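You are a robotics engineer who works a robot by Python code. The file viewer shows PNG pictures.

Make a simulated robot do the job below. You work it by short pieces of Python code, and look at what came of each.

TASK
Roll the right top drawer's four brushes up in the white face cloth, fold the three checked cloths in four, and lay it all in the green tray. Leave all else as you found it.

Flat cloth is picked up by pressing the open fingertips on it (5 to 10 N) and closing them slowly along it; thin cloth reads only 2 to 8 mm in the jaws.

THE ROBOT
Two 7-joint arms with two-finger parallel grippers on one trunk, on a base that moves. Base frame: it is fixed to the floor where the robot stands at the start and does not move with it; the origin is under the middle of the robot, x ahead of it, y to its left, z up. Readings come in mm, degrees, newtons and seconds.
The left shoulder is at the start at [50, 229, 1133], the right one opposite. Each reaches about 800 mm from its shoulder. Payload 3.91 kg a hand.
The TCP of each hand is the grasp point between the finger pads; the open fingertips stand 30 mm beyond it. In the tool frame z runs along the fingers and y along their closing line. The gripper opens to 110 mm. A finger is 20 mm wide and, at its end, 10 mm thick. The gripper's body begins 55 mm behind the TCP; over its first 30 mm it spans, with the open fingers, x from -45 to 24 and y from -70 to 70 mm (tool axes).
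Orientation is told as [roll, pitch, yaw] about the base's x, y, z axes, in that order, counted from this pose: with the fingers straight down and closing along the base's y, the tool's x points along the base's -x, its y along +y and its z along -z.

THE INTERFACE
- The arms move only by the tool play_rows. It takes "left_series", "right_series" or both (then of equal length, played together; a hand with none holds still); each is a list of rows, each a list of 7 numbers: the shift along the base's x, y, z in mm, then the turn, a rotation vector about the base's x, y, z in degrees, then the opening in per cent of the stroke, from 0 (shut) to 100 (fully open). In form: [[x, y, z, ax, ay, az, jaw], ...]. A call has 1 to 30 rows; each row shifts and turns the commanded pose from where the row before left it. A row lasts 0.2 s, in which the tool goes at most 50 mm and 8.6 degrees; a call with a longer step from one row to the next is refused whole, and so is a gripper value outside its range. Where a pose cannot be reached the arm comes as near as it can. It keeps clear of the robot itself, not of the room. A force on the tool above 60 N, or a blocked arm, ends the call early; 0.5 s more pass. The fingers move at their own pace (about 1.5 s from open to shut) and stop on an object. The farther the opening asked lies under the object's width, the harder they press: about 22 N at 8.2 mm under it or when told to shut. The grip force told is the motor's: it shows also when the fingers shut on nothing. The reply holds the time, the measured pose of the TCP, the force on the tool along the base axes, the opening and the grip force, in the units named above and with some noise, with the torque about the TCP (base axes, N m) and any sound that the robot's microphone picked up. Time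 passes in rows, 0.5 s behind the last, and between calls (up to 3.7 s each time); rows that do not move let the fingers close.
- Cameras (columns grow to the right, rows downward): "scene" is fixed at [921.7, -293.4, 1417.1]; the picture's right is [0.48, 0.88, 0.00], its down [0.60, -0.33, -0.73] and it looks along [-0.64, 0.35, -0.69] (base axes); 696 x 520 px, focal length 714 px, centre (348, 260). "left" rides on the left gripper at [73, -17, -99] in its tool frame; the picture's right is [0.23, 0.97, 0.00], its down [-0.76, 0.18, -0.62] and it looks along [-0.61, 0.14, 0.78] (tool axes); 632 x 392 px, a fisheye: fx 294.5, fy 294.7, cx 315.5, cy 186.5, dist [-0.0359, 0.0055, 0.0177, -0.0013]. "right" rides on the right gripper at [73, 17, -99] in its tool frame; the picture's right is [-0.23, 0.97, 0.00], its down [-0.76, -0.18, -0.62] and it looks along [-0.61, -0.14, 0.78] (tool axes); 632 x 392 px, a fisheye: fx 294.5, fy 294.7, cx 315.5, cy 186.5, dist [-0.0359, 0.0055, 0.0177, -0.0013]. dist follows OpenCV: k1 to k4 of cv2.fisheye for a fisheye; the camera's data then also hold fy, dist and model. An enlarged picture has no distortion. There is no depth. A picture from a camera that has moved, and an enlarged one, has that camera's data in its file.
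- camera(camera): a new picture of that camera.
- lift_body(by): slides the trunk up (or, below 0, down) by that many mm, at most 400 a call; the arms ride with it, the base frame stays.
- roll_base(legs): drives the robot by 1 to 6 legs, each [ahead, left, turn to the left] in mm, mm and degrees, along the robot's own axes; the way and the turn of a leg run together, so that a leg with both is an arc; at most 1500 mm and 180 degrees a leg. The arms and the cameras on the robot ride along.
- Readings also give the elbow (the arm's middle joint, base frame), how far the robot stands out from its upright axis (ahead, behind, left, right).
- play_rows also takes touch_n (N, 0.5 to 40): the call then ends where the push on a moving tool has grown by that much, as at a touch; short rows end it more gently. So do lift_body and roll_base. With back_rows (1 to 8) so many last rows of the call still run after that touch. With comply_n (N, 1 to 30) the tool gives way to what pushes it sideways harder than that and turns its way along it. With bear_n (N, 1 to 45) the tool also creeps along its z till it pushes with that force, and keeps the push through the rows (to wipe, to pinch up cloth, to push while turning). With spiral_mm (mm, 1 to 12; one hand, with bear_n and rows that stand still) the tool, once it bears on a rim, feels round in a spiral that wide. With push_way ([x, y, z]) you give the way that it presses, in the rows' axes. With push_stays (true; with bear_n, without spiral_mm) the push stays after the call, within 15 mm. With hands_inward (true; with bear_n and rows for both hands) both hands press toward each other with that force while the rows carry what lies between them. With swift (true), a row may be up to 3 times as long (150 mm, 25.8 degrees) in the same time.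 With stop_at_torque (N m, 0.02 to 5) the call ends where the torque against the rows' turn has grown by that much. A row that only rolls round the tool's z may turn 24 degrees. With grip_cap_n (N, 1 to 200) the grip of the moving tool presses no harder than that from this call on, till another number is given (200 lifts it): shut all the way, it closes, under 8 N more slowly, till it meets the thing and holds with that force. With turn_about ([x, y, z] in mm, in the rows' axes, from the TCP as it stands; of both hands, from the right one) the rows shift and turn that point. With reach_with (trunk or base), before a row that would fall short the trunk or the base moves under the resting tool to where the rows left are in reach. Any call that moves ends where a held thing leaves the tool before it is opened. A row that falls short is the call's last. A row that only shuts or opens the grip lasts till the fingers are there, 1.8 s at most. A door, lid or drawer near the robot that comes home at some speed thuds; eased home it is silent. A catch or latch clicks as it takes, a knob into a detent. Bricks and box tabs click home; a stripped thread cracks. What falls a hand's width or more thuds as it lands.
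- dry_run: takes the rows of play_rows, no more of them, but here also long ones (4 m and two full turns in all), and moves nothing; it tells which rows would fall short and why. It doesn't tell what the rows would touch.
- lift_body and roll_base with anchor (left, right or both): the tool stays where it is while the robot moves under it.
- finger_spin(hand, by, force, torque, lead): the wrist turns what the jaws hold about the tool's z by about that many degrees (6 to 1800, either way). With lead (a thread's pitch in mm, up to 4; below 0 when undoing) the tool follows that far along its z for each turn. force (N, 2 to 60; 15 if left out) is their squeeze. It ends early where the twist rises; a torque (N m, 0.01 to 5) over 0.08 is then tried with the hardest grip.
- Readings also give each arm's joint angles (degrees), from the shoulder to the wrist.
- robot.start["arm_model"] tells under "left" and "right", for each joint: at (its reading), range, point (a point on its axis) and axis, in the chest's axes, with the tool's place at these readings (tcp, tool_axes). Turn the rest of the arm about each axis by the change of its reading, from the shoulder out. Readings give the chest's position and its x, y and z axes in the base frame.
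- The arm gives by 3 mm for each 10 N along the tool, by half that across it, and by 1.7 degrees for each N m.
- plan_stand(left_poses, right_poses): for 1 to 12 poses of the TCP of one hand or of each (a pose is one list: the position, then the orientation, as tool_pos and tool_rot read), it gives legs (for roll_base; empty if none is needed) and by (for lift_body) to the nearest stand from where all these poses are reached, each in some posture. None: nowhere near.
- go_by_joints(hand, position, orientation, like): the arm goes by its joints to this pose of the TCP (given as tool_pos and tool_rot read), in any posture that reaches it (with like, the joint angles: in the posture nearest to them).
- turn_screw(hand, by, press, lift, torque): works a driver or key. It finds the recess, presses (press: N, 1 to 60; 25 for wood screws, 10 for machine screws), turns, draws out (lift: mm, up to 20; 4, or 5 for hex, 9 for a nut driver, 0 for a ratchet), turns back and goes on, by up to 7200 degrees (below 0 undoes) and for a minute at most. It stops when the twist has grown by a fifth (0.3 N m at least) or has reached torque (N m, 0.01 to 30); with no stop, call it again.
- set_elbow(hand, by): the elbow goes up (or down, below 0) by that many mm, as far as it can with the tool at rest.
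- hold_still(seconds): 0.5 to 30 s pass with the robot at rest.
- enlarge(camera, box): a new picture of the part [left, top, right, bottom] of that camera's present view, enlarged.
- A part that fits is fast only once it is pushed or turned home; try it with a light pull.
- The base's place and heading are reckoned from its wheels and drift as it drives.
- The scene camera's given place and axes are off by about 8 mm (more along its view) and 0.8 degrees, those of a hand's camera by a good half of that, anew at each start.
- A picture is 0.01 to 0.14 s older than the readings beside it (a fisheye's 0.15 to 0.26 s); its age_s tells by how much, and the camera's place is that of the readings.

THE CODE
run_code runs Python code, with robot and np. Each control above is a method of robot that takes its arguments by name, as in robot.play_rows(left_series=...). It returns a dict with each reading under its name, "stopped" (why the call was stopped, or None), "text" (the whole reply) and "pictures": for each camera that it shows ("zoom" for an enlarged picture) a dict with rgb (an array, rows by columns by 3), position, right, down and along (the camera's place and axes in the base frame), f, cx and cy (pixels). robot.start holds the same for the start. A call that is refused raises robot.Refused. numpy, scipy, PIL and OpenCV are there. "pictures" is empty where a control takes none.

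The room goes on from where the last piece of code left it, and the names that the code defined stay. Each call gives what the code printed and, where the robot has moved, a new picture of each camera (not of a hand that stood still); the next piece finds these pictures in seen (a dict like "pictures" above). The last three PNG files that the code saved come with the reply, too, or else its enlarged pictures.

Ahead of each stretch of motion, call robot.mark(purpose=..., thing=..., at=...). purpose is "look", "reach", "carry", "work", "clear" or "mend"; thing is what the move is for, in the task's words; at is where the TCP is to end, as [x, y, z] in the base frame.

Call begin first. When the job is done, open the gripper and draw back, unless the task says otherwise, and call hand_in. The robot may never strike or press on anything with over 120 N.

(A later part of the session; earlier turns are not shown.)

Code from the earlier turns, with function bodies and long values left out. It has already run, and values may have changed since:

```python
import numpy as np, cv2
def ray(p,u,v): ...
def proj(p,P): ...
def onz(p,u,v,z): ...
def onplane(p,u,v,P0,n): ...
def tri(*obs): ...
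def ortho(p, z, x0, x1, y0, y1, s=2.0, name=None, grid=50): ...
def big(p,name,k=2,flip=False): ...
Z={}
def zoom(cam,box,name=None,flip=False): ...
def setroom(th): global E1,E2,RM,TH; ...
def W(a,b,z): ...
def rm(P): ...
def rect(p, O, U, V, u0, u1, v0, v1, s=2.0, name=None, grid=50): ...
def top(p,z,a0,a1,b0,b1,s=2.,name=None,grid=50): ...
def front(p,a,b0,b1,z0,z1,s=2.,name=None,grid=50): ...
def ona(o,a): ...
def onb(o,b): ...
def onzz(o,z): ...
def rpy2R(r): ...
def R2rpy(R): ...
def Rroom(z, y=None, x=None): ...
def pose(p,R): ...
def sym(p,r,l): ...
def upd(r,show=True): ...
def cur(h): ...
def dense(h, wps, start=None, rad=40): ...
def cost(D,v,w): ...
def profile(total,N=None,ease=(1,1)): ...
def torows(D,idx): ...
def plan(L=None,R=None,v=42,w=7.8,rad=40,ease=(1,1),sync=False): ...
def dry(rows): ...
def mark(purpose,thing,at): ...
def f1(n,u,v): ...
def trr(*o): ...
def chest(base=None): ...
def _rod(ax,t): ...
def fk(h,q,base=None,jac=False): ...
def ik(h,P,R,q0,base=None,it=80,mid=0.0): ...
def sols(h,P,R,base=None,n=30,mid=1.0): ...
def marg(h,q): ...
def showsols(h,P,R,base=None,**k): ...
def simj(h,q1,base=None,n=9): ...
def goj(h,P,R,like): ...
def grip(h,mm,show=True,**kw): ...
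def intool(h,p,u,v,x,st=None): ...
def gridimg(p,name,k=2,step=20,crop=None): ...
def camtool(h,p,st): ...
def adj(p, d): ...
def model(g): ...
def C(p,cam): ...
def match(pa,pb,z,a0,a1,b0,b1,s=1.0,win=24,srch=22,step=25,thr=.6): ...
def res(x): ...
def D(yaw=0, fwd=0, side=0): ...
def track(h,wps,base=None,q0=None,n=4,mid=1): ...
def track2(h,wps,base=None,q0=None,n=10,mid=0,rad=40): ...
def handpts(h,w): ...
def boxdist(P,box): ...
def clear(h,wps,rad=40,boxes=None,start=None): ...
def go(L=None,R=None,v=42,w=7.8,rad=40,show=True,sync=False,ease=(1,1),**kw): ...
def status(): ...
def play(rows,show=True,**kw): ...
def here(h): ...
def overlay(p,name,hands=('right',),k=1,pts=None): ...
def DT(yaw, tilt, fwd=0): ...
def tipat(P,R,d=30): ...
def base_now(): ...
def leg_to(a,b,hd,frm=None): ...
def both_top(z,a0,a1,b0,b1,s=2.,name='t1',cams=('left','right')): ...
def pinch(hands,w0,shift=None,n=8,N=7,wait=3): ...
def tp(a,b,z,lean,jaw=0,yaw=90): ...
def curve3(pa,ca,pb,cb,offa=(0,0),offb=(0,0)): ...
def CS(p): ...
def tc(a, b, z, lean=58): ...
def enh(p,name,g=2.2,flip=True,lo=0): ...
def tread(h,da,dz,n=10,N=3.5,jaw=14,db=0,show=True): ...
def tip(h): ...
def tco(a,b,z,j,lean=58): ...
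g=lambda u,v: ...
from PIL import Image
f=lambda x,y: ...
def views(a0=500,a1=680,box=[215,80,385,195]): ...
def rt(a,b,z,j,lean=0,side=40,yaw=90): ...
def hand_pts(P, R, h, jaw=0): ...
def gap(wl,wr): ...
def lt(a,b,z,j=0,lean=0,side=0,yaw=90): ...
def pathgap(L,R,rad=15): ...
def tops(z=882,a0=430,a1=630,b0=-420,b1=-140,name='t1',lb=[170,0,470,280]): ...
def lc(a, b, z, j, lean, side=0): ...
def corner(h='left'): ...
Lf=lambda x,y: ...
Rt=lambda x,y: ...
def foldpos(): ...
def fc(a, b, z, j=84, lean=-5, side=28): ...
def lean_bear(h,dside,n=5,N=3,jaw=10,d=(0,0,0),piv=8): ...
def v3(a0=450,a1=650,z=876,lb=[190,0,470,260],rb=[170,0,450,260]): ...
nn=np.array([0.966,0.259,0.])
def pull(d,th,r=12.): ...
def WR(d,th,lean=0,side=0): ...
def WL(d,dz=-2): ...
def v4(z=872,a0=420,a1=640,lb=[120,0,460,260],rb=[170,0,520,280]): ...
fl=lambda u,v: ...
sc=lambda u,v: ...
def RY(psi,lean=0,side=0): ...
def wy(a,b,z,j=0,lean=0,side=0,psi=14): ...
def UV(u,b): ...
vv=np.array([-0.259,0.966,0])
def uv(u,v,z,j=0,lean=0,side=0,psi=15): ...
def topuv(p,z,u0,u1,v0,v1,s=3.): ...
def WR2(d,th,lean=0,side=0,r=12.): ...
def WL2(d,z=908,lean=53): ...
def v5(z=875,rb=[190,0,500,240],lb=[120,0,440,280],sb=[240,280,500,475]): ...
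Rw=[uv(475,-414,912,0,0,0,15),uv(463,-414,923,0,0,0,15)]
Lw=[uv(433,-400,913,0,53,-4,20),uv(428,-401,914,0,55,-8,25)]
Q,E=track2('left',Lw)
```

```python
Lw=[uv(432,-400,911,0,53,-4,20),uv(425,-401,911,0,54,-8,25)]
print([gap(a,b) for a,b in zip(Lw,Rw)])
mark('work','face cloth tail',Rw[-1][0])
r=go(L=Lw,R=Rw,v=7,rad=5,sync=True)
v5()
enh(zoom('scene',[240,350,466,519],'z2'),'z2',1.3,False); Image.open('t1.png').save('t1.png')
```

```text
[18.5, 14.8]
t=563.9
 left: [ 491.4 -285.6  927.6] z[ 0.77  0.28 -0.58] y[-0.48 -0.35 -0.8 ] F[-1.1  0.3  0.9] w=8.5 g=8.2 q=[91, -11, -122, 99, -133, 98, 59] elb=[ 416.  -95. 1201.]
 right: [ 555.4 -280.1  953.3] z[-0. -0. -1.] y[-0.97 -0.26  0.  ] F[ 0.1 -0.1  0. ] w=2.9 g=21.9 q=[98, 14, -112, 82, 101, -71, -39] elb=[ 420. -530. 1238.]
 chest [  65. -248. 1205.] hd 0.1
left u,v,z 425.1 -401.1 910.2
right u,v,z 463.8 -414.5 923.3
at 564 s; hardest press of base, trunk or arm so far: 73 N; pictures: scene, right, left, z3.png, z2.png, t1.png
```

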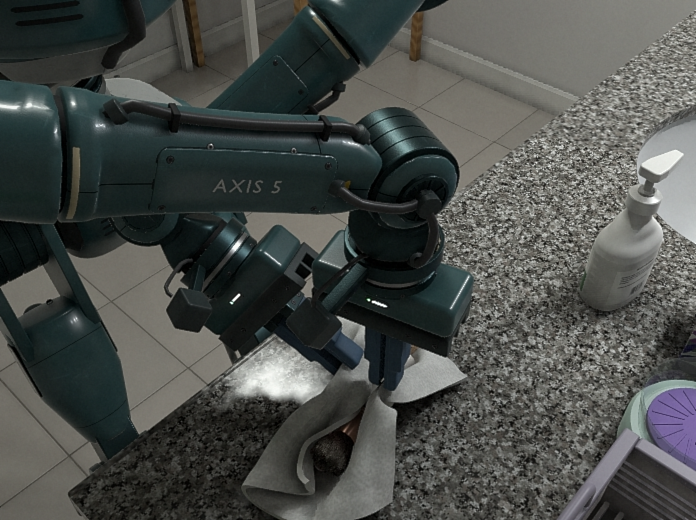

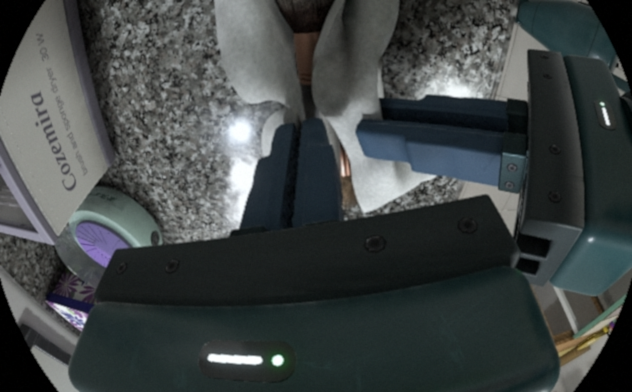

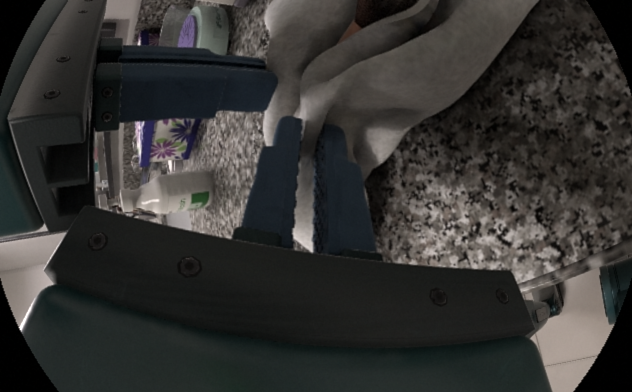

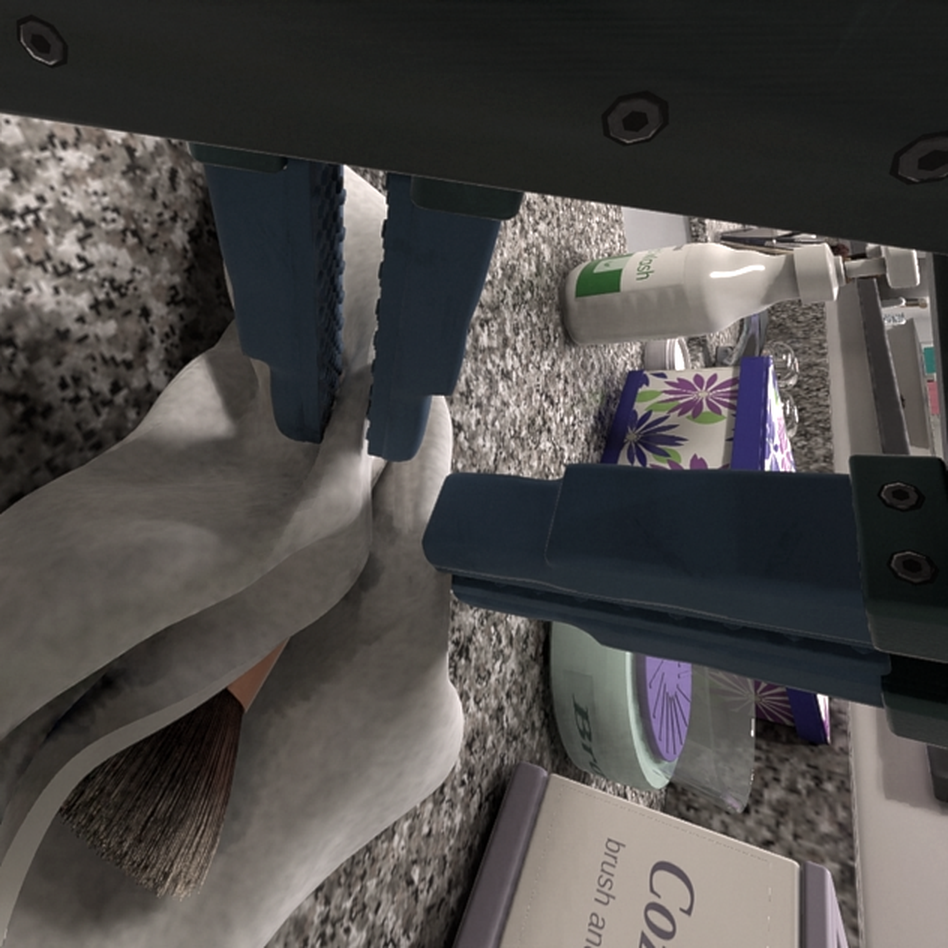

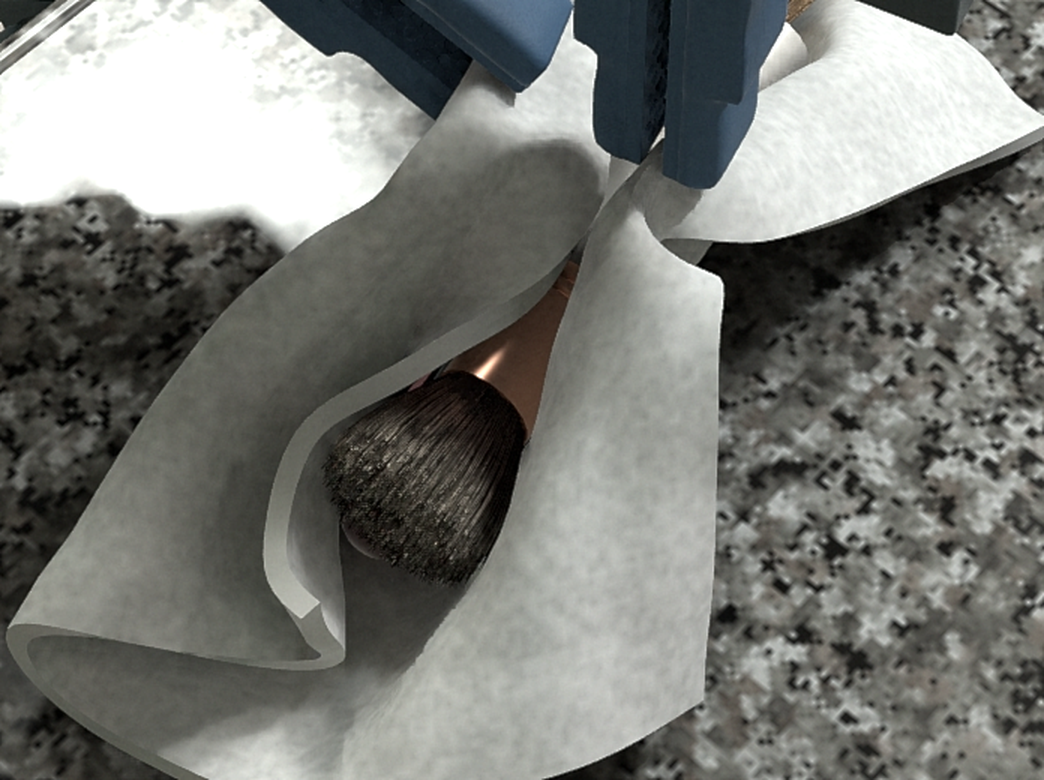

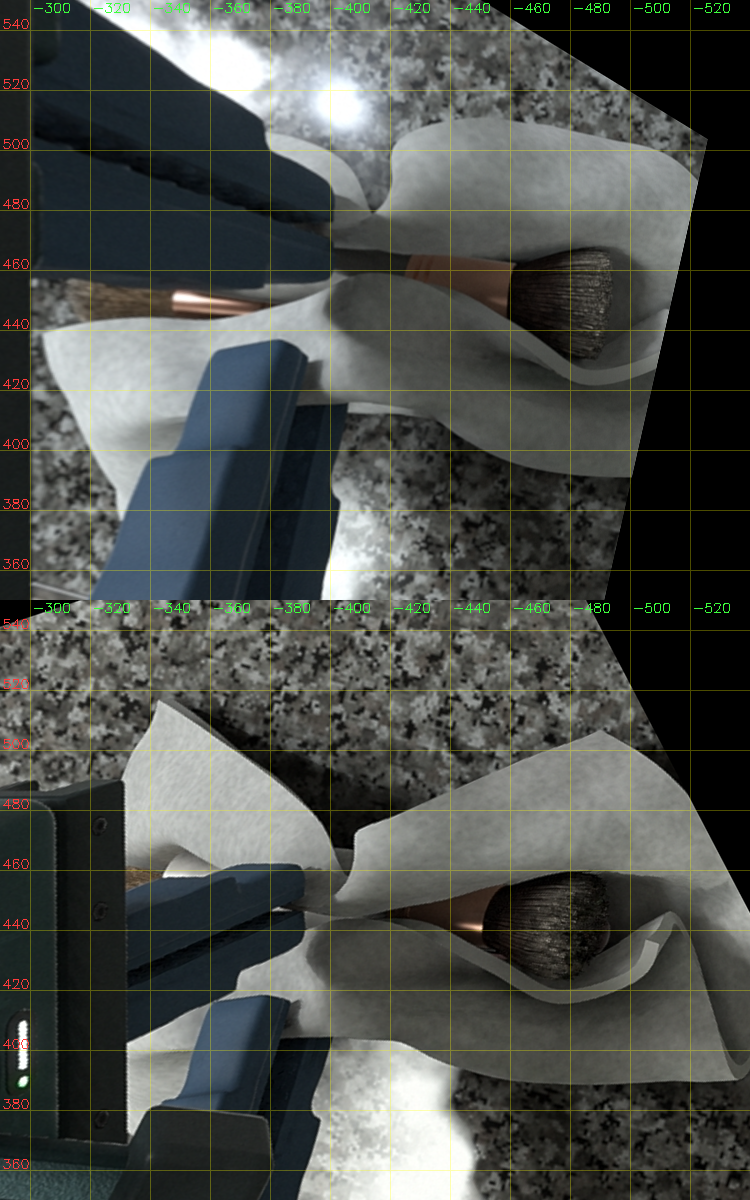

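```python
Rw=[uv(451,-414,936,0,0,0,15),uv(438,-414,949,0,0,0,15)]
Lw=[uv(413,-400,907,0,54,-4,20),uv(401,-400,903,0,54,0,15)]
print([gap(a,b) for a,b in zip(Lw,Rw)])
mark('work','face cloth tail',Rw[-1][0])
r=go(L=Lw,R=Rw,v=7,rad=5,sync=True)
v5(rb=[200,0,460,220])
enh(zoom('scene',[220,320,486,519],'z2'),'z2',1.3,False); Image.open('t1.png').save('t1.png')
```

```text
[22.4, 37.3]
t=566.2
 left: [ 467.  -287.9  920.4] z[ 0.78  0.2  -0.59] y[-0.57 -0.15 -0.81] F[-0.9  0.2  0.6] w=8.5 g=8.6 q=[93, -12, -125, 104, -134, 96, 53] elb=[ 414. -102. 1207.]
 right: [ 529.2 -286.2  978.8] z[ 0.  0. -1.] y[-0.96 -0.26 -0.01] F[ 0.1 -0.  -0.1] w=2.7 g=21.9 q=[102, 17, -112, 91, 102, -71, -35] elb=[ 412. -549. 1259.]
 chest [  65. -248. 1203.] hd 0.1
left u,v,z 400.8 -399.3 902.8
right u,v,z 437.3 -413.5 948.8
at 567 s; hardest press of base, trunk or arm so far: 73 N; pictures: scene, right, left, z3.png, z2.png, t1.png
```

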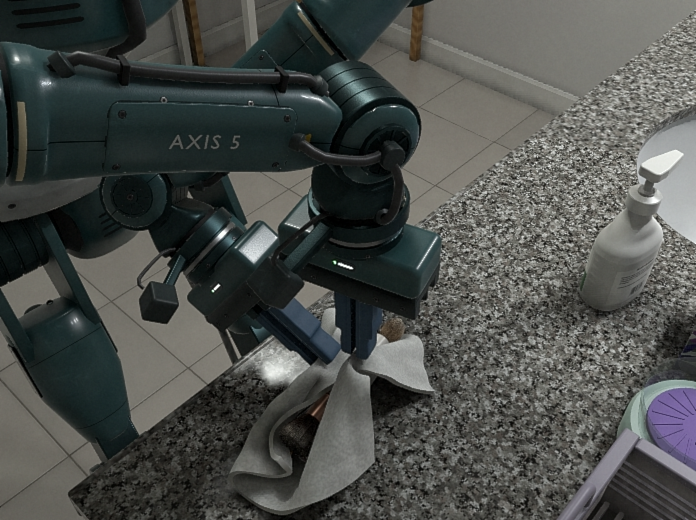

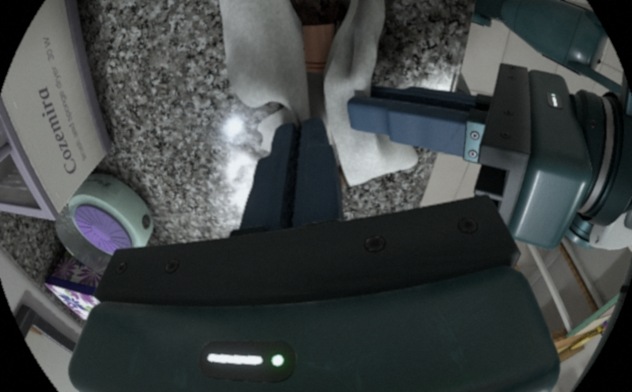

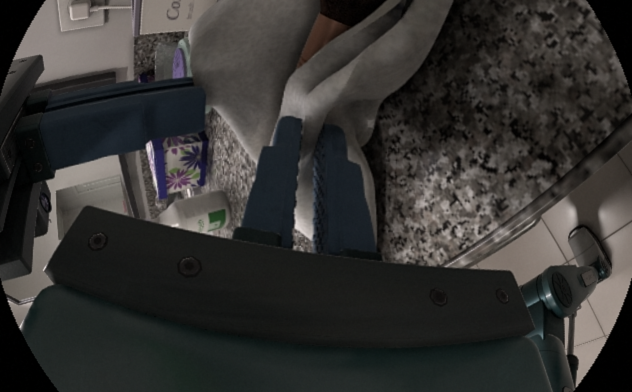

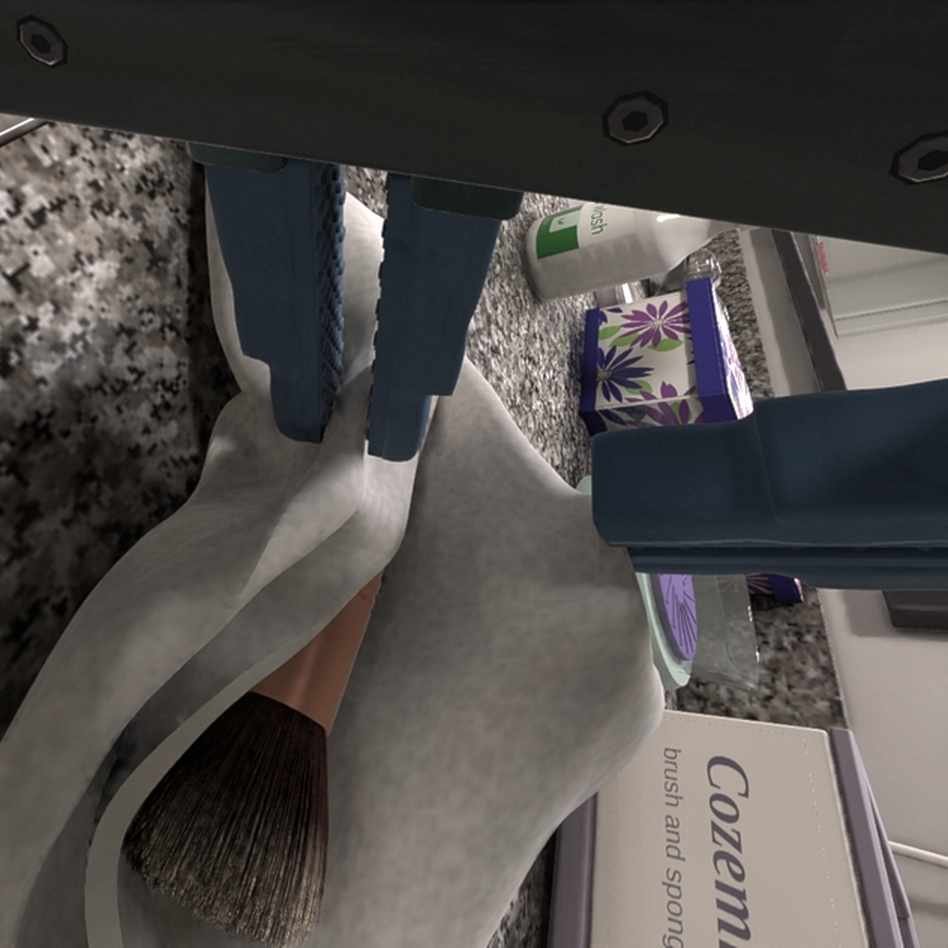

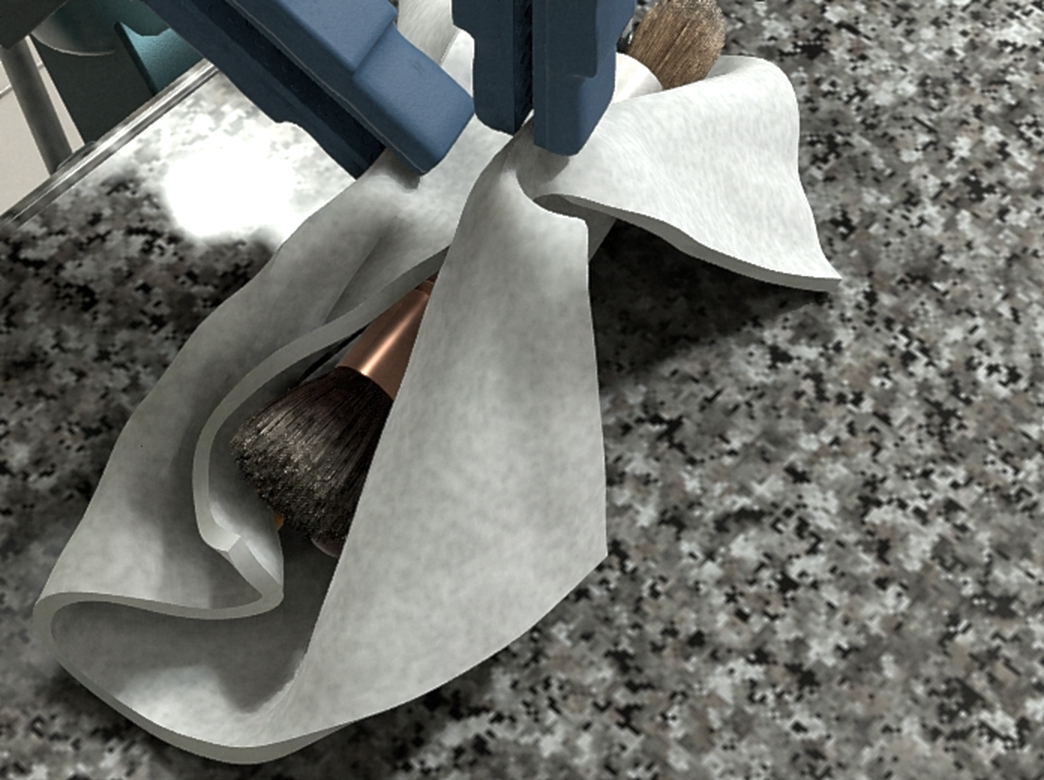

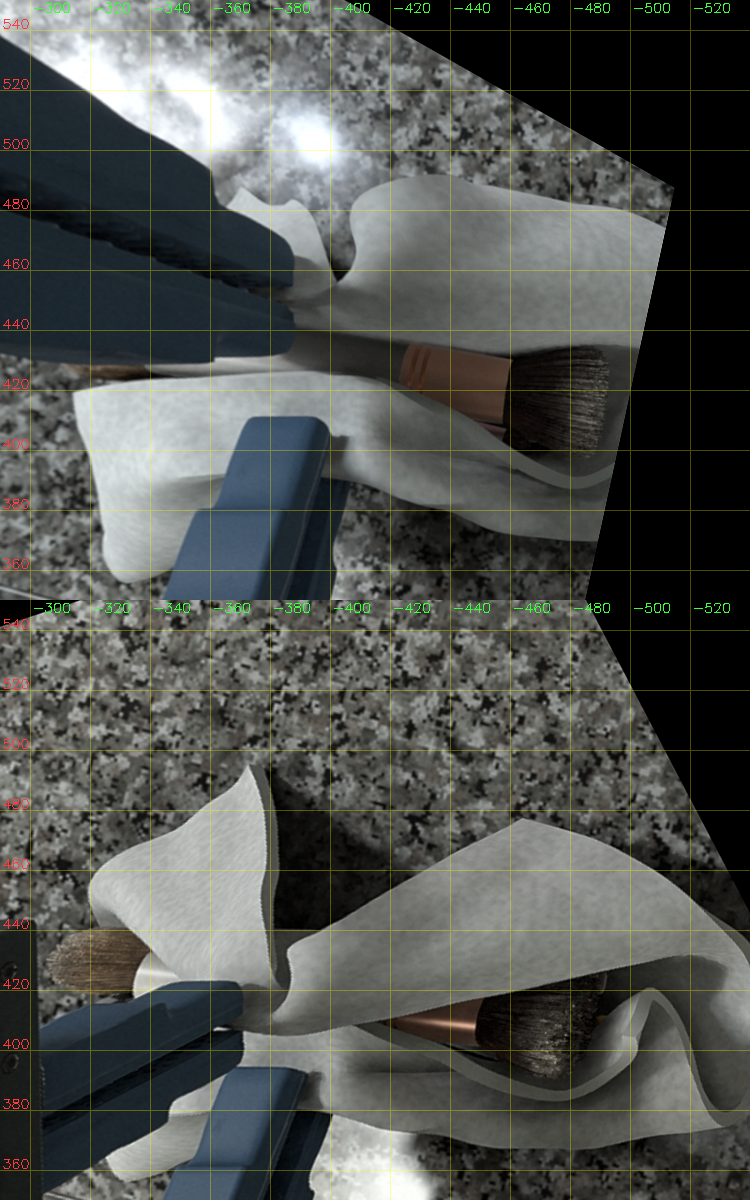

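```python
Lw=[uv(396,-399,908,16,54,0),uv(378,-380,928,16,50,-8),uv(380,-325,945,14,38,-20),uv(395,-290,955,10,25,-25),uv(405,-285,955,10,15,-25)]
Rw=[uv(436,-413.5,949,0,0,0),uv(428,-413.5,949,0,0,2),uv(414,-413.5,946,0,6,4),uv(396,-413.5,930,0,26,2),uv(389,-413.5,901,0,48,0)]
print([gap(a,b) for a,b in zip(Lw,Rw)]); print(pathgap(Lw,Rw,rad=10))
Q,E=track2('left',Lw); print(Q[::10].round(),np.abs(E).max())
Q,E=track2('right',Rw); print(Q[::10].round(),np.abs(E).max())
rows=plan(Lw,Rw,v=30,w=7.8,rad=10,sync=True); print(len(rows['left_series']))
```

```text
[26.7, 22.9, 5.0, 41.4, 86.0]
[36.5, 34.7, 32.0, 29.1, 25.9, 23.6, 22.5, 23.5, 20.4, 10.0, 21.8, 17.5, 5.4, 6.8, 19.0, 30.2, 40.0, 42.6, 50.3, 64.9, 86.0]
[[  93.  -12. -125.  104. -134.   96.   53.]
 [  94.  -12. -124.  106. -133.   98.   53.]
 [  96.   -5. -121.  117. -135.   97.   60.]
 [ 100.   16. -120.  133. -142.   82.   62.]
 [ 105.   35. -122.  137. -137.   60.   49.]
 [ 110.   40. -124.  131. -119.   46.   31.]] 0.19408694376247865
[[ 102.   17. -112.   91.  102.  -71.  -35.]
 [ 102.   17. -112.   91.  102.  -72.  -35.]
 [ 102.   19. -112.   94.  102.  -70.  -34.]
 [ 103.   23. -113.  104.   95.  -64.  -27.]
 [ 104.   26. -120.  122.   59.  -59.    3.]
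 [  92.   24. -128.  130.   16.  -76.   26.]] 0.1913512159232821
12
at 567 s; hardest press of base, trunk or arm so far: 73 N; pictures: none, as the robot has not moved
```

```python
Lw=[uv(396,-399,908,16,54,0),uv(374,-385,922,16,54,0),uv(370,-320,926,14,52,-8),uv(382,-283,942,10,36,-20),uv(402,-283,955,10,15,-25)]
Rw=[uv(436,-413.5,949,0,0,0),uv(431,-413.5,949,0,0,1),uv(423,-413.5,948,0,2,2),uv(401,-413.5,936,0,20,2),uv(389,-413.5,901,0,48,0)]
print(pathgap(Lw,Rw,rad=10))
Q,E=track2('left',Lw); print(Q[::10].round(),np.abs(E).max())
rows=plan(Lw,Rw,v=36,w=8.2,rad=10,sync=True); print(len(rows['left_series']))
for r_ in rows['left_series']: print(np.round(r_,1))
```

```text
[36.5, 34.7, 32.0, 29.3, 26.7, 26.3, 27.1, 29.1, 31.2, 35.7, 32.3, 35.6, 47.0, 34.6, 8.9, 15.5, 27.6, 36.4, 39.9, 54.1, 85.4]
[[  93.  -12. -125.  104. -134.   96.   53.]
 [  93.  -13. -124.  105. -133.   98.   53.]
 [  95.  -12. -123.  112. -131.  101.   56.]
 [  97.   -1. -126.  127. -139.  101.   67.]
 [ 104.   23. -126.  139. -145.   77.   62.]
 [ 114.   39. -128.  132. -120.   43.   34.]] 0.13912292904385617
12
[-1.4 -1.   1.9  0.   0.1  0.1  5.2]
[-6.2 -1.7  5.2  0.1  0.1  0.2 14.5]
[-28.1   6.8  12.8  -1.1  -0.4  -0.   14.3]
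[-20.1  26.6   2.3  -3.8  -1.4  -0.1  13.4]
[-15.6  24.4   4.   -4.7  -0.4  -0.4  12.4]
[-3.7 17.3  7.6 -7.1  2.3 -1.5 11. ]
[-3.3 17.2  7.8 -7.1  2.3 -1.5  9.6]
[ 2.8  9.7  5.7 -5.2  3.2 -1.9  9.1]
[ 5.8  5.6  4.4 -4.1  3.6 -2.2  9.1]
[ 6.1  5.4  4.5 -4.1  3.6 -2.2  9.1]
[ 4.3  3.8  3.1 -2.8  2.5 -1.5  9.1]
[ 2.1  1.9  1.6 -1.4  1.3 -0.8  9.1]
at 567 s; hardest press of base, trunk or arm so far: 73 N; pictures: none, as the robot has not moved
```

```python
Lw=[uv(396,-399,908,16,54,0),uv(374,-385,922,16,54,0),uv(368,-305,926,14,52,-12),uv(378,-268,942,10,38,-27),uv(402,-275,955,10,15,-27)]
pg=pathgap(Lw,Rw,rad=10); print(pg)
Q,E=track2('left',Lw); print(Q[::10].round(),np.abs(E).max())
assert min(pg)>20
rows=plan(Lw,Rw,v=36,w=8.2,rad=10,sync=True)
rows['left_series']=[[0,0,0,0,0,0,16/1.1]]*2+[r_[:6]+[max(r_[6],16/1.1) if i<3 else r_[6]] for i,r_ in enumerate(rows['left_series'])]
rows['right_series']=[[0,0,0,0,0,0,0]]*2+rows['right_series']
print(dry(rows)['text'][:200])
```

```text
[36.5, 34.7, 32.0, 29.3, 26.7, 26.3, 27.1, 29.1, 31.3, 35.7, 35.2, 48.0, 59.3, 39.5, 32.7, 42.9, 56.7, 61.2, 61.4, 68.7, 93.5]
[[  93.  -12. -125.  104. -134.   96.   53.]
 [  93.  -13. -124.  105. -133.   98.   53.]
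 [  95.  -11. -123.  112. -131.  101.   56.]
 [  97.    1. -128.  131. -143.  101.   71.]
 [ 104.   26. -133.  143. -158.   77.   72.]
 [ 123.   35. -140.  133. -126.   33.   43.]] 3.868648423443985
14 rows: every row is in reach
every row is in reach
at 567 s; hardest press of base, trunk or arm so far: 73 N; pictures: scene
```

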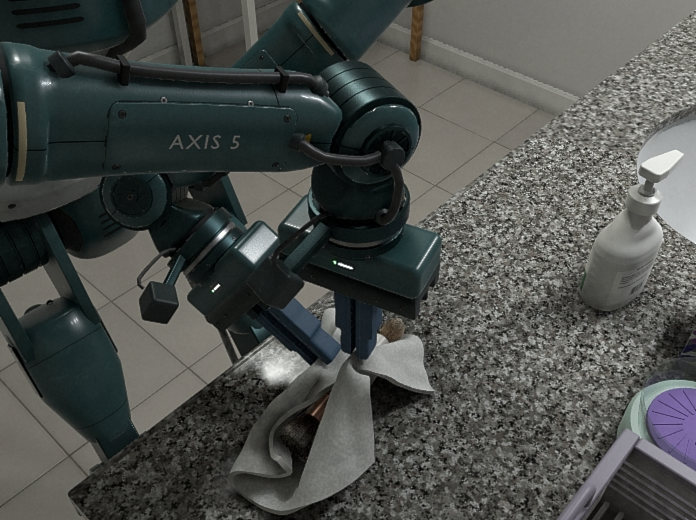

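```python
rows['left_series']=rows['left_series'][1:]; rows['right_series']=rows['right_series'][1:]
mark('work','face cloth tail (wrap over the brushes)',Rw[-1][0])
r=play(rows)
def v6(z=895,lb=[170,0,470,240],sb=[220,300,486,499]):
    pl=C(zoom('left',lb),'left'); ps=CS(zoom('scene',[200,280,500,520]))
    enh(zoom('left',lb,'z3'),'z3',1.1,True); enh(zoom('scene',sb,'z2'),'z2',1.3,False)
    Image.fromarray(np.vstack([topuv(pl,z,340,520,-550,-280,3.),topuv(ps,z,340,520,-550,-280,3.)])).save('t1.png')
    for h in('left','right'): t=tip(h); print(h,'u,v,z',round(t@nn,1),round(t@vv,1),t[2].round(1))
v6()
```

```text
t=570.1
 left: [ 449.  -151.4  982. ] z[ 0.36 -0.36 -0.86] y[-0.9  -0.36 -0.23] F[-1.1  0.1  0.2] w=9.9 g=0.1 q=[109, 45, -124, 133, -121, 45, 30] elb=[ 337.  187. 1269.]
 right: [ 461.6 -304.8  921.3] z[ 0.72  0.19 -0.67] y[-0.65 -0.17 -0.74] F[ 0.5 -0.4  0.1] w=2.6 g=22.2 q=[92, 24, -128, 130, 16, -76, 27] elb=[ 406. -586. 1203.]
 chest [  65. -248. 1203.] hd 0.1
left u,v,z 402.2 -275.8 956.2
right u,v,z 389.3 -414.0 901.2
at 571 s; hardest press of base, trunk or arm so far: 73 N; pictures: scene, right, left, z3.png, z2.png, t1.png
```

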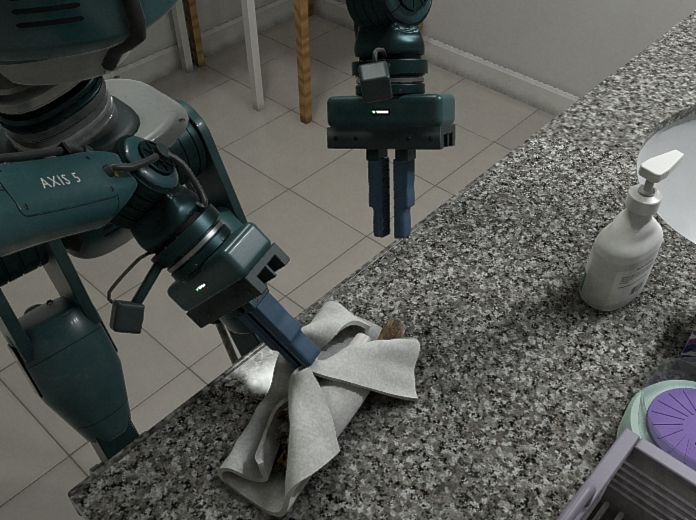

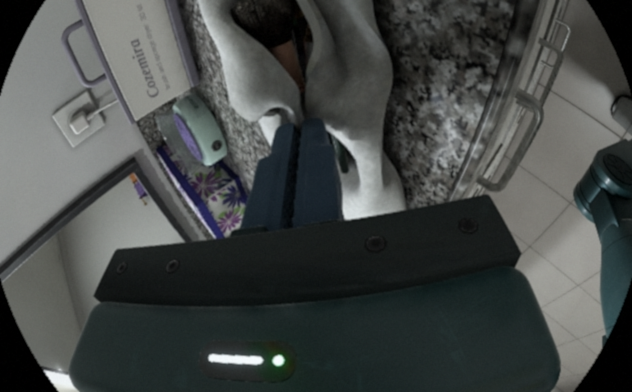

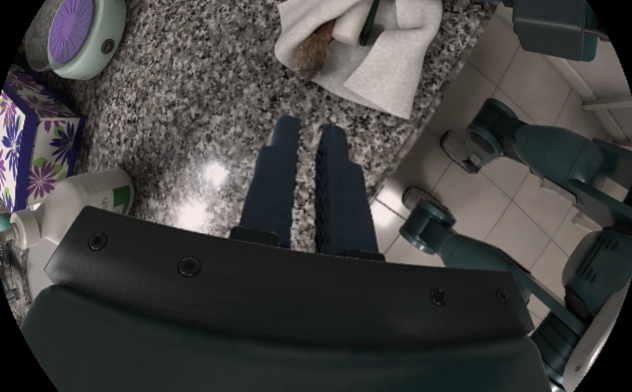

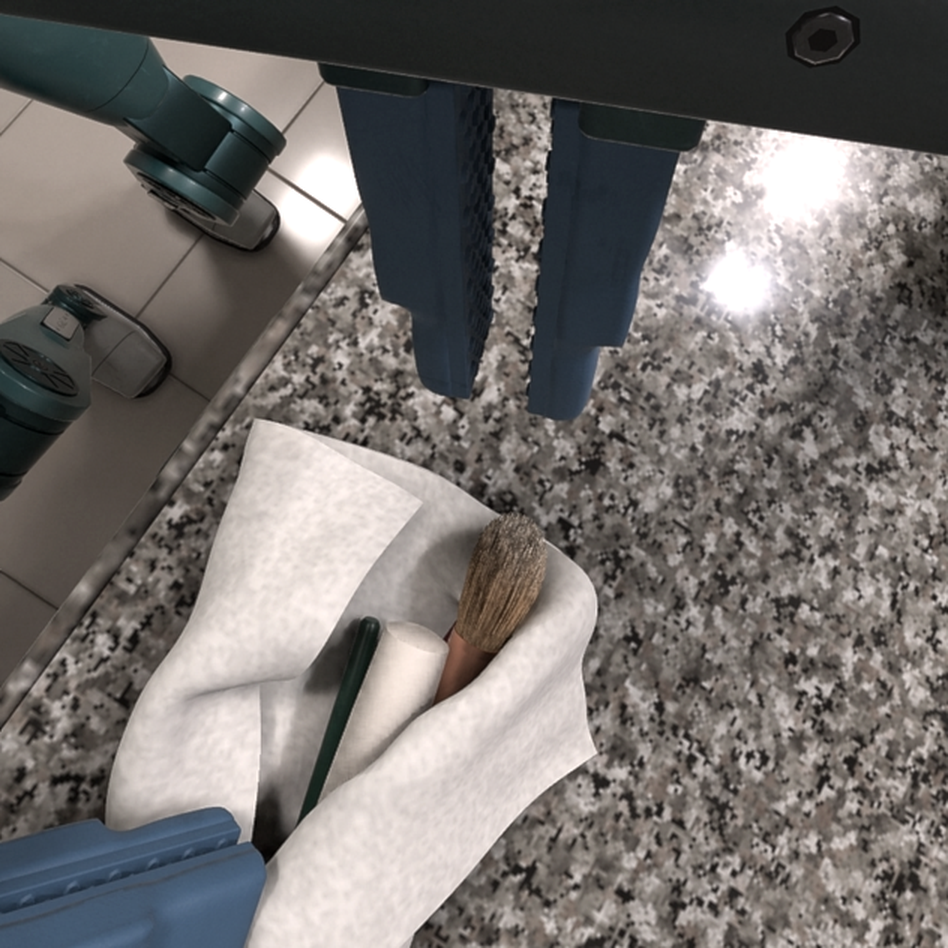

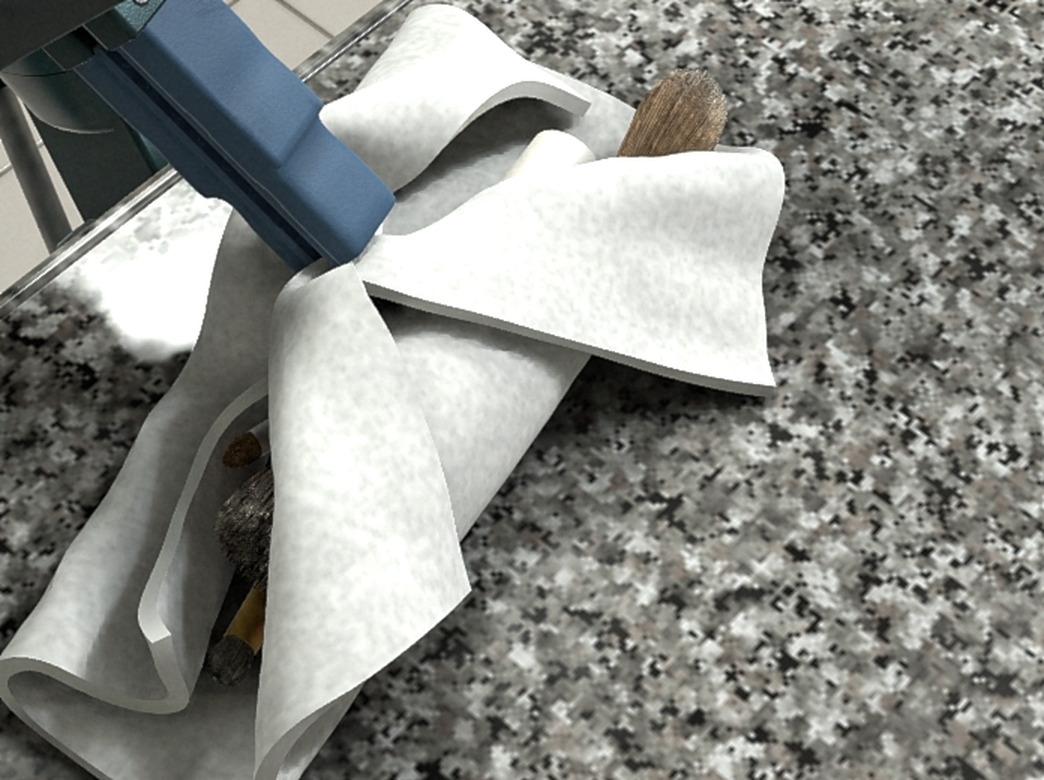

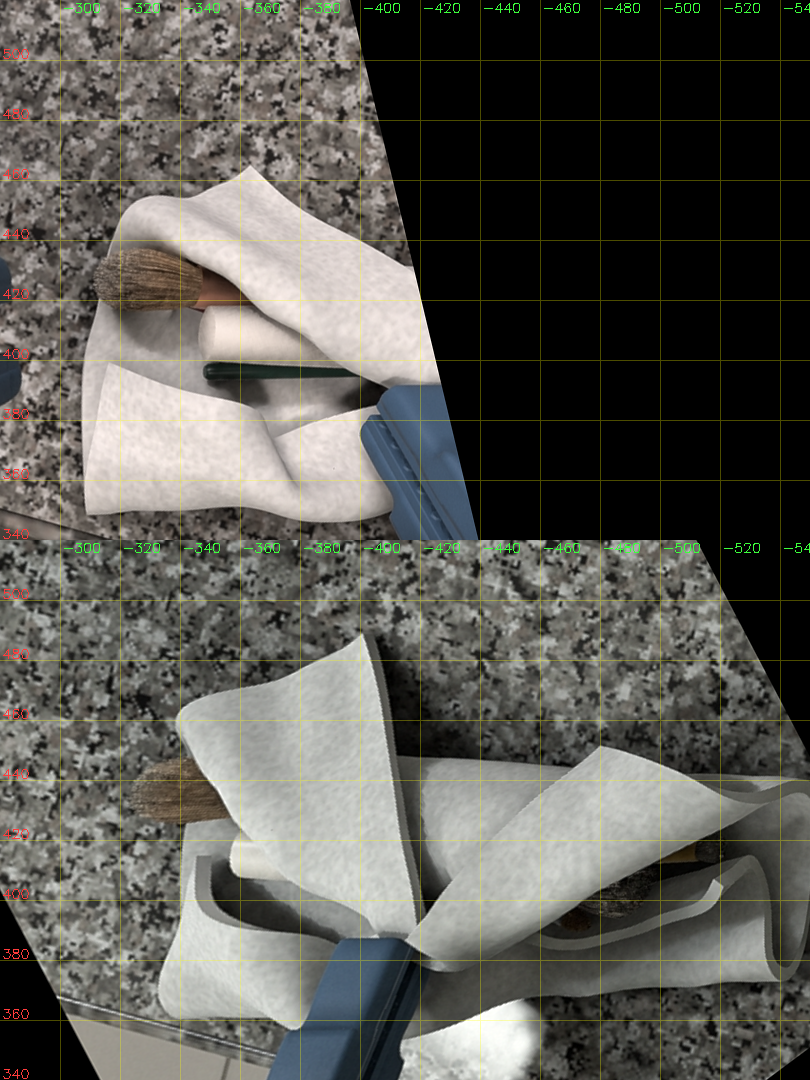

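```python
Rw=[uv(403,-413.5,932,0,22,0),uv(437,-414,947,0,4,0),uv(465,-414,922,0,0,0),uv(487,-414,900,0,0,0),uv(506,-414,878,0,0,0),uv(513,-414,867,0,0,0)]
Ln=(here('left'),cur('left')[1],10); print([gap(Ln,w) for w in Rw])
mark('mend','face cloth tail',Rw[-1][0])
r=go(R=Rw,v=16,rad=10)
v6(z=872)
```

```text
[58.8, 58.5, 65.5, 73.0, 83.8, 88.4]
t=574.2
 left: [ 449.2 -150.9  981.3] z[ 0.36 -0.36 -0.86] y[-0.9  -0.36 -0.23] F[-1.2 -0.   0. ] w=9.9 g=0.1 q=[109, 45, -124, 133, -121, 45, 30] elb=[ 337.  187. 1269.]
 right: [ 602.4 -267.1  896.9] z[ 0. -0. -1.] y[-0.97 -0.26 -0.  ] F[ 0.2 -0.5  0.9] w=2.6 g=22.2 q=[90, 5, -115, 62, 102, -68, -50] elb=[ 426. -485. 1195.]
 chest [  65. -248. 1203.] hd 0.1
left u,v,z 402.5 -275.3 955.5
right u,v,z 512.7 -414.0 866.9
at 574 s; hardest press of base, trunk or arm so far: 73 N; pictures: scene, right, z3.png, z2.png, t1.png
```

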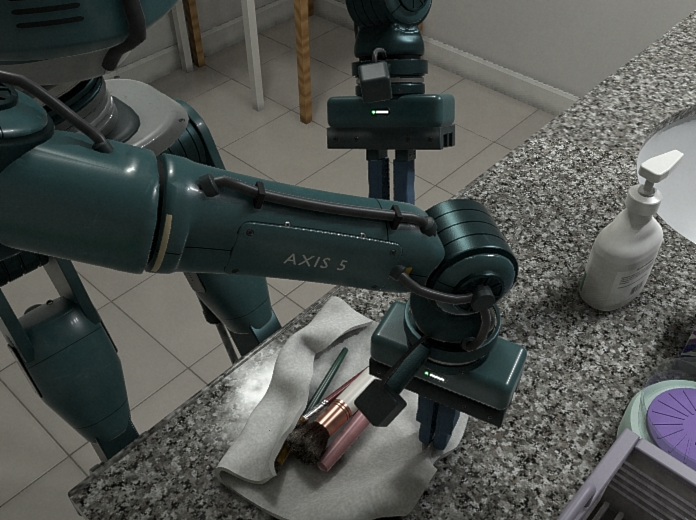

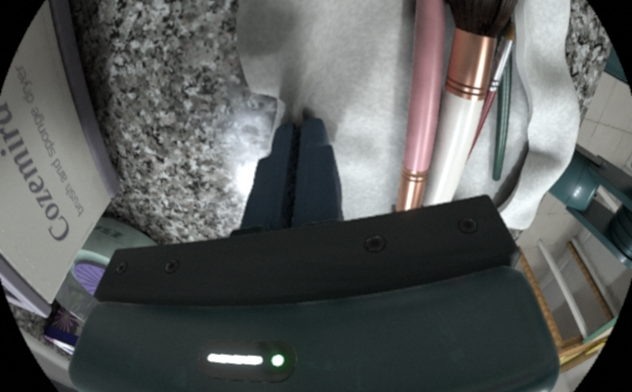

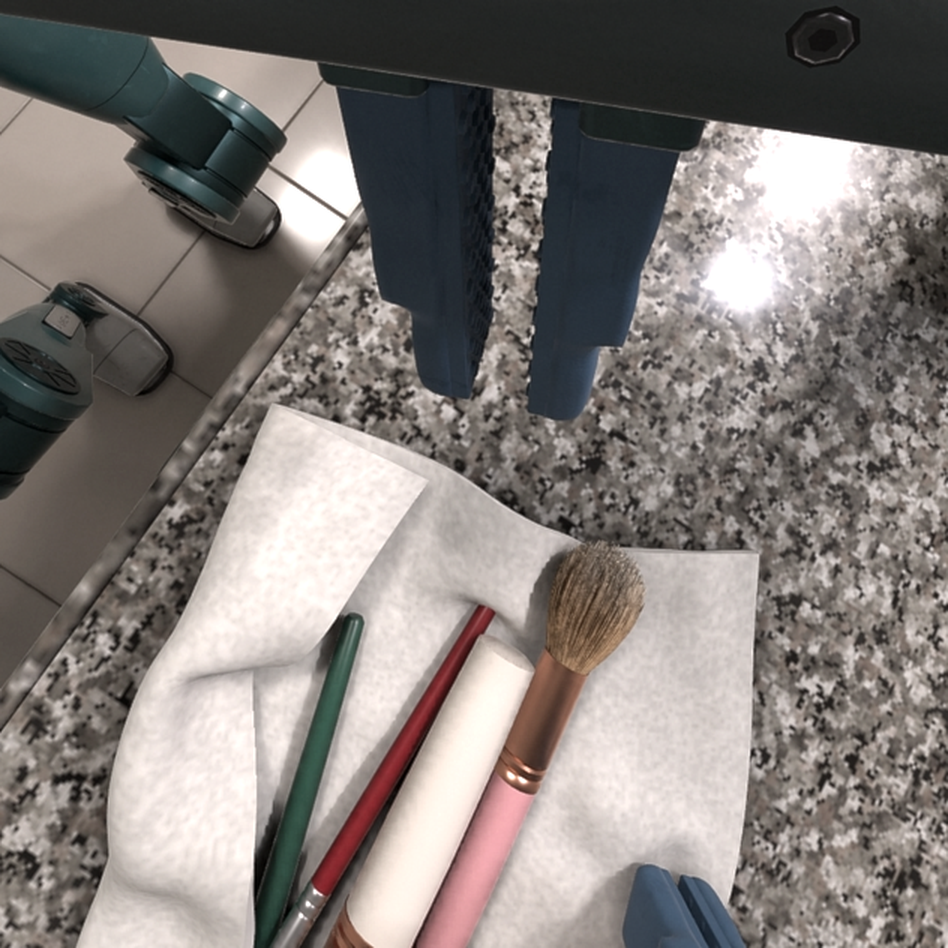

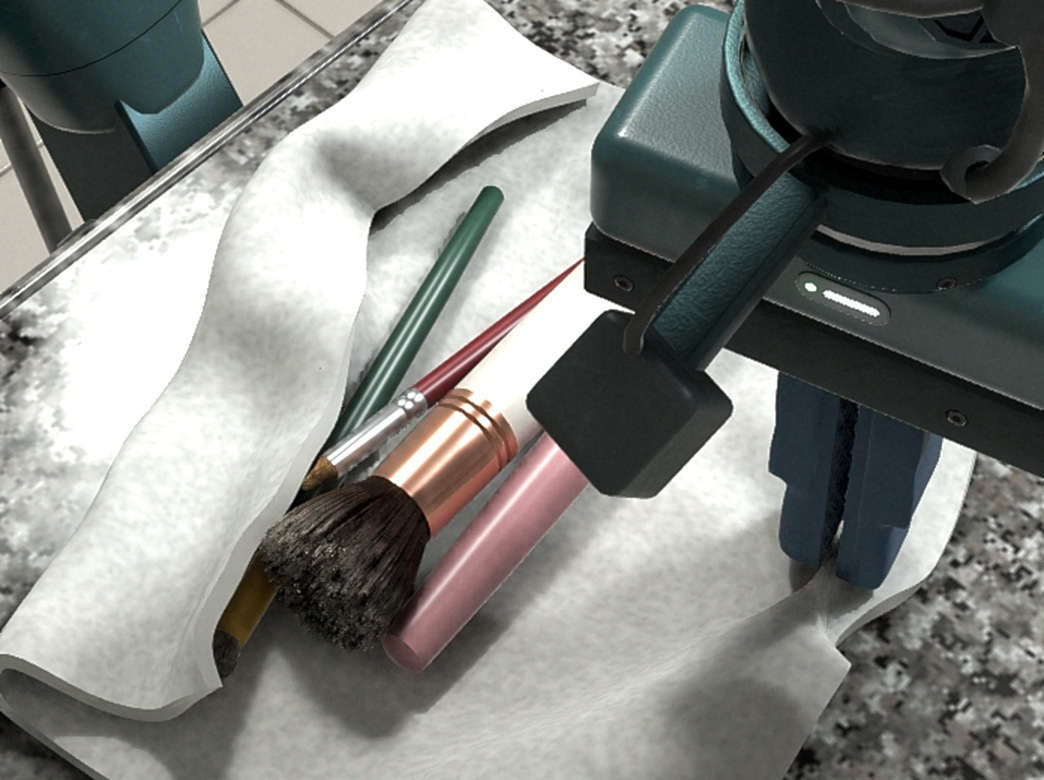

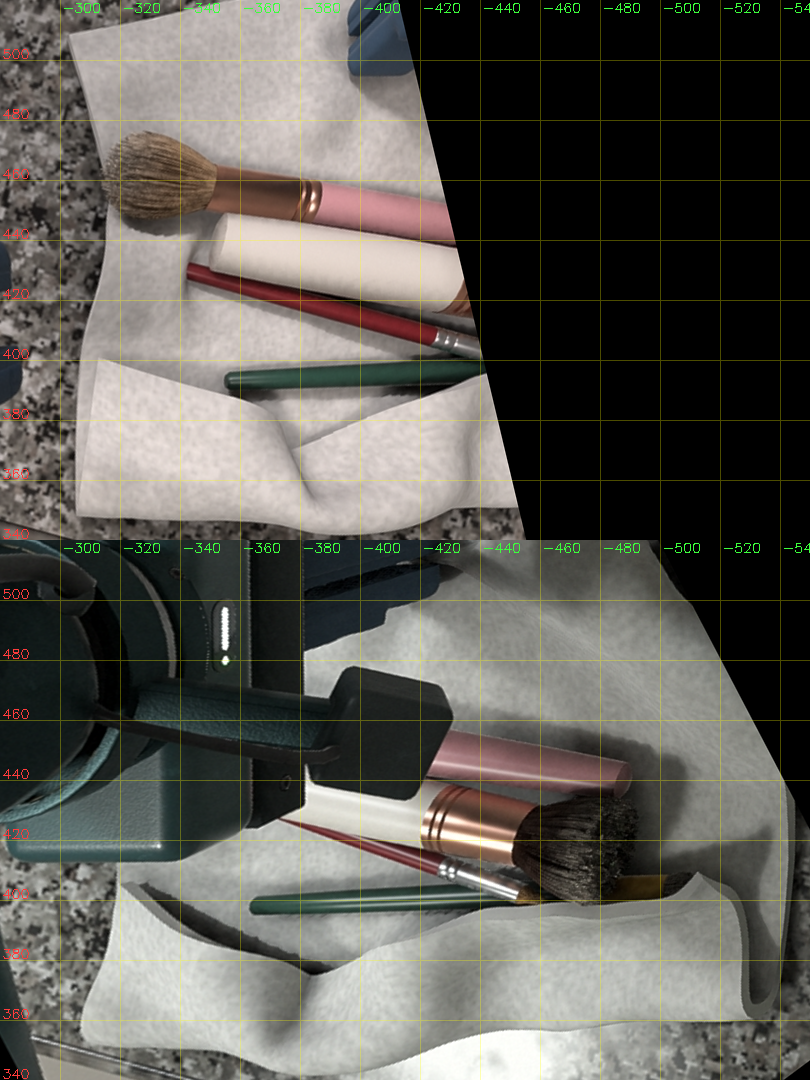

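```python
Ll=C(Z['z3'],'left')
for nm,uv_,z in (('head tip',(598,543),878),('head L',(548,600),878),('head R',(645,605),878),('ferrule',(562,662),874),('pink',(458,935),872),('white end',(505,655),874),('white',(380,935),874),('red end',(484,610),867),('green end',(352,620),867),('far corner',(758,553),863),('side',(545,533),863),('hem corner',(428,482),872),('hem notch',(253,672),868),('hem',(255,850),872)):
    p=onzz((Ll,*fl(*uv_)),z); print(nm,round(p@nn,1),round(p@vv,1))
Rn=(here('right'),cur('right')[1],0)
for ll,sl in ((0,-30),(15,-25),(20,-20),(0,-40)):
    print(ll,sl,[gap(uv(u,v,z,44,ll,sl,8+d),Rn) for u,v,z,d in ((460,-332,905,0),(460,-332,870,0),(444,-345,872,7))])
```

```text
head tip 454.8 -313.9
head L 444.9 -333.6
head R 473.9 -326.7
ferrule 455.5 -350.0
pink 448.8 -426.3
white end 438.3 -352.8
white 427.2 -430.0
red end 429.8 -344.7
green end 392.3 -358.5
far corner 512.9 -303.6
side 442.2 -318.4
hem corner 400.5 -313.2
hem notch 369.8 -379.2
hem 387.1 -419.9
0 -30 [7.9, 13.1, 4.5]
15 -25 [7.4, 10.6, 10.0]
20 -20 [19.0, 6.2, 14.9]
0 -40 [34.0, 34.4, 26.6]
at 574 s; hardest press of base, trunk or arm so far: 73 N; pictures: none, as the robot has not moved
```

```python
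Lw=[uv(440,-295,925,46,4,-38,12),uv(459.5,-318,893,46,0,-40,10),uv(459.5,-334.5,872.5,46,0,-40,10)]
print([gap(w,Rn) for w in Lw])
mark('reach','pink brush',Lw[-1][0])
r=go(L=Lw,v=20,rad=10,touch_n=4) if False else go(L=Lw,v=18,rad=10)
enh(zoom('left',[190,0,450,240],'z3'),'z3',1.1,True)
```

```text
[68.3, 50.4, 33.6]
t=576.7
 left: [ 527.1 -185.   896.4] z[ 0.11 -0.63 -0.77] y[-0.98 -0.18 -0.  ] F[-1.1  0.2  1.7] w=45.6 g=0.1 q=[87, 39, -116, 99, -73, 26, -36] elb=[ 367.  162. 1183.]
 right: [ 602.4 -267.1  897. ] z[ 0. -0. -1.] y[-0.97 -0.26 -0.  ] F[ 0.2 -0.5  0.6] w=2.6 g=22.5 q=[90, 5, -115, 62, 102, -68, -50] elb=[ 426. -485. 1195.]
 chest [  65. -248. 1204.] hd 0.1
at 577 s; hardest press of base, trunk or arm so far: 73 N; pictures: scene, left, z3.png
```

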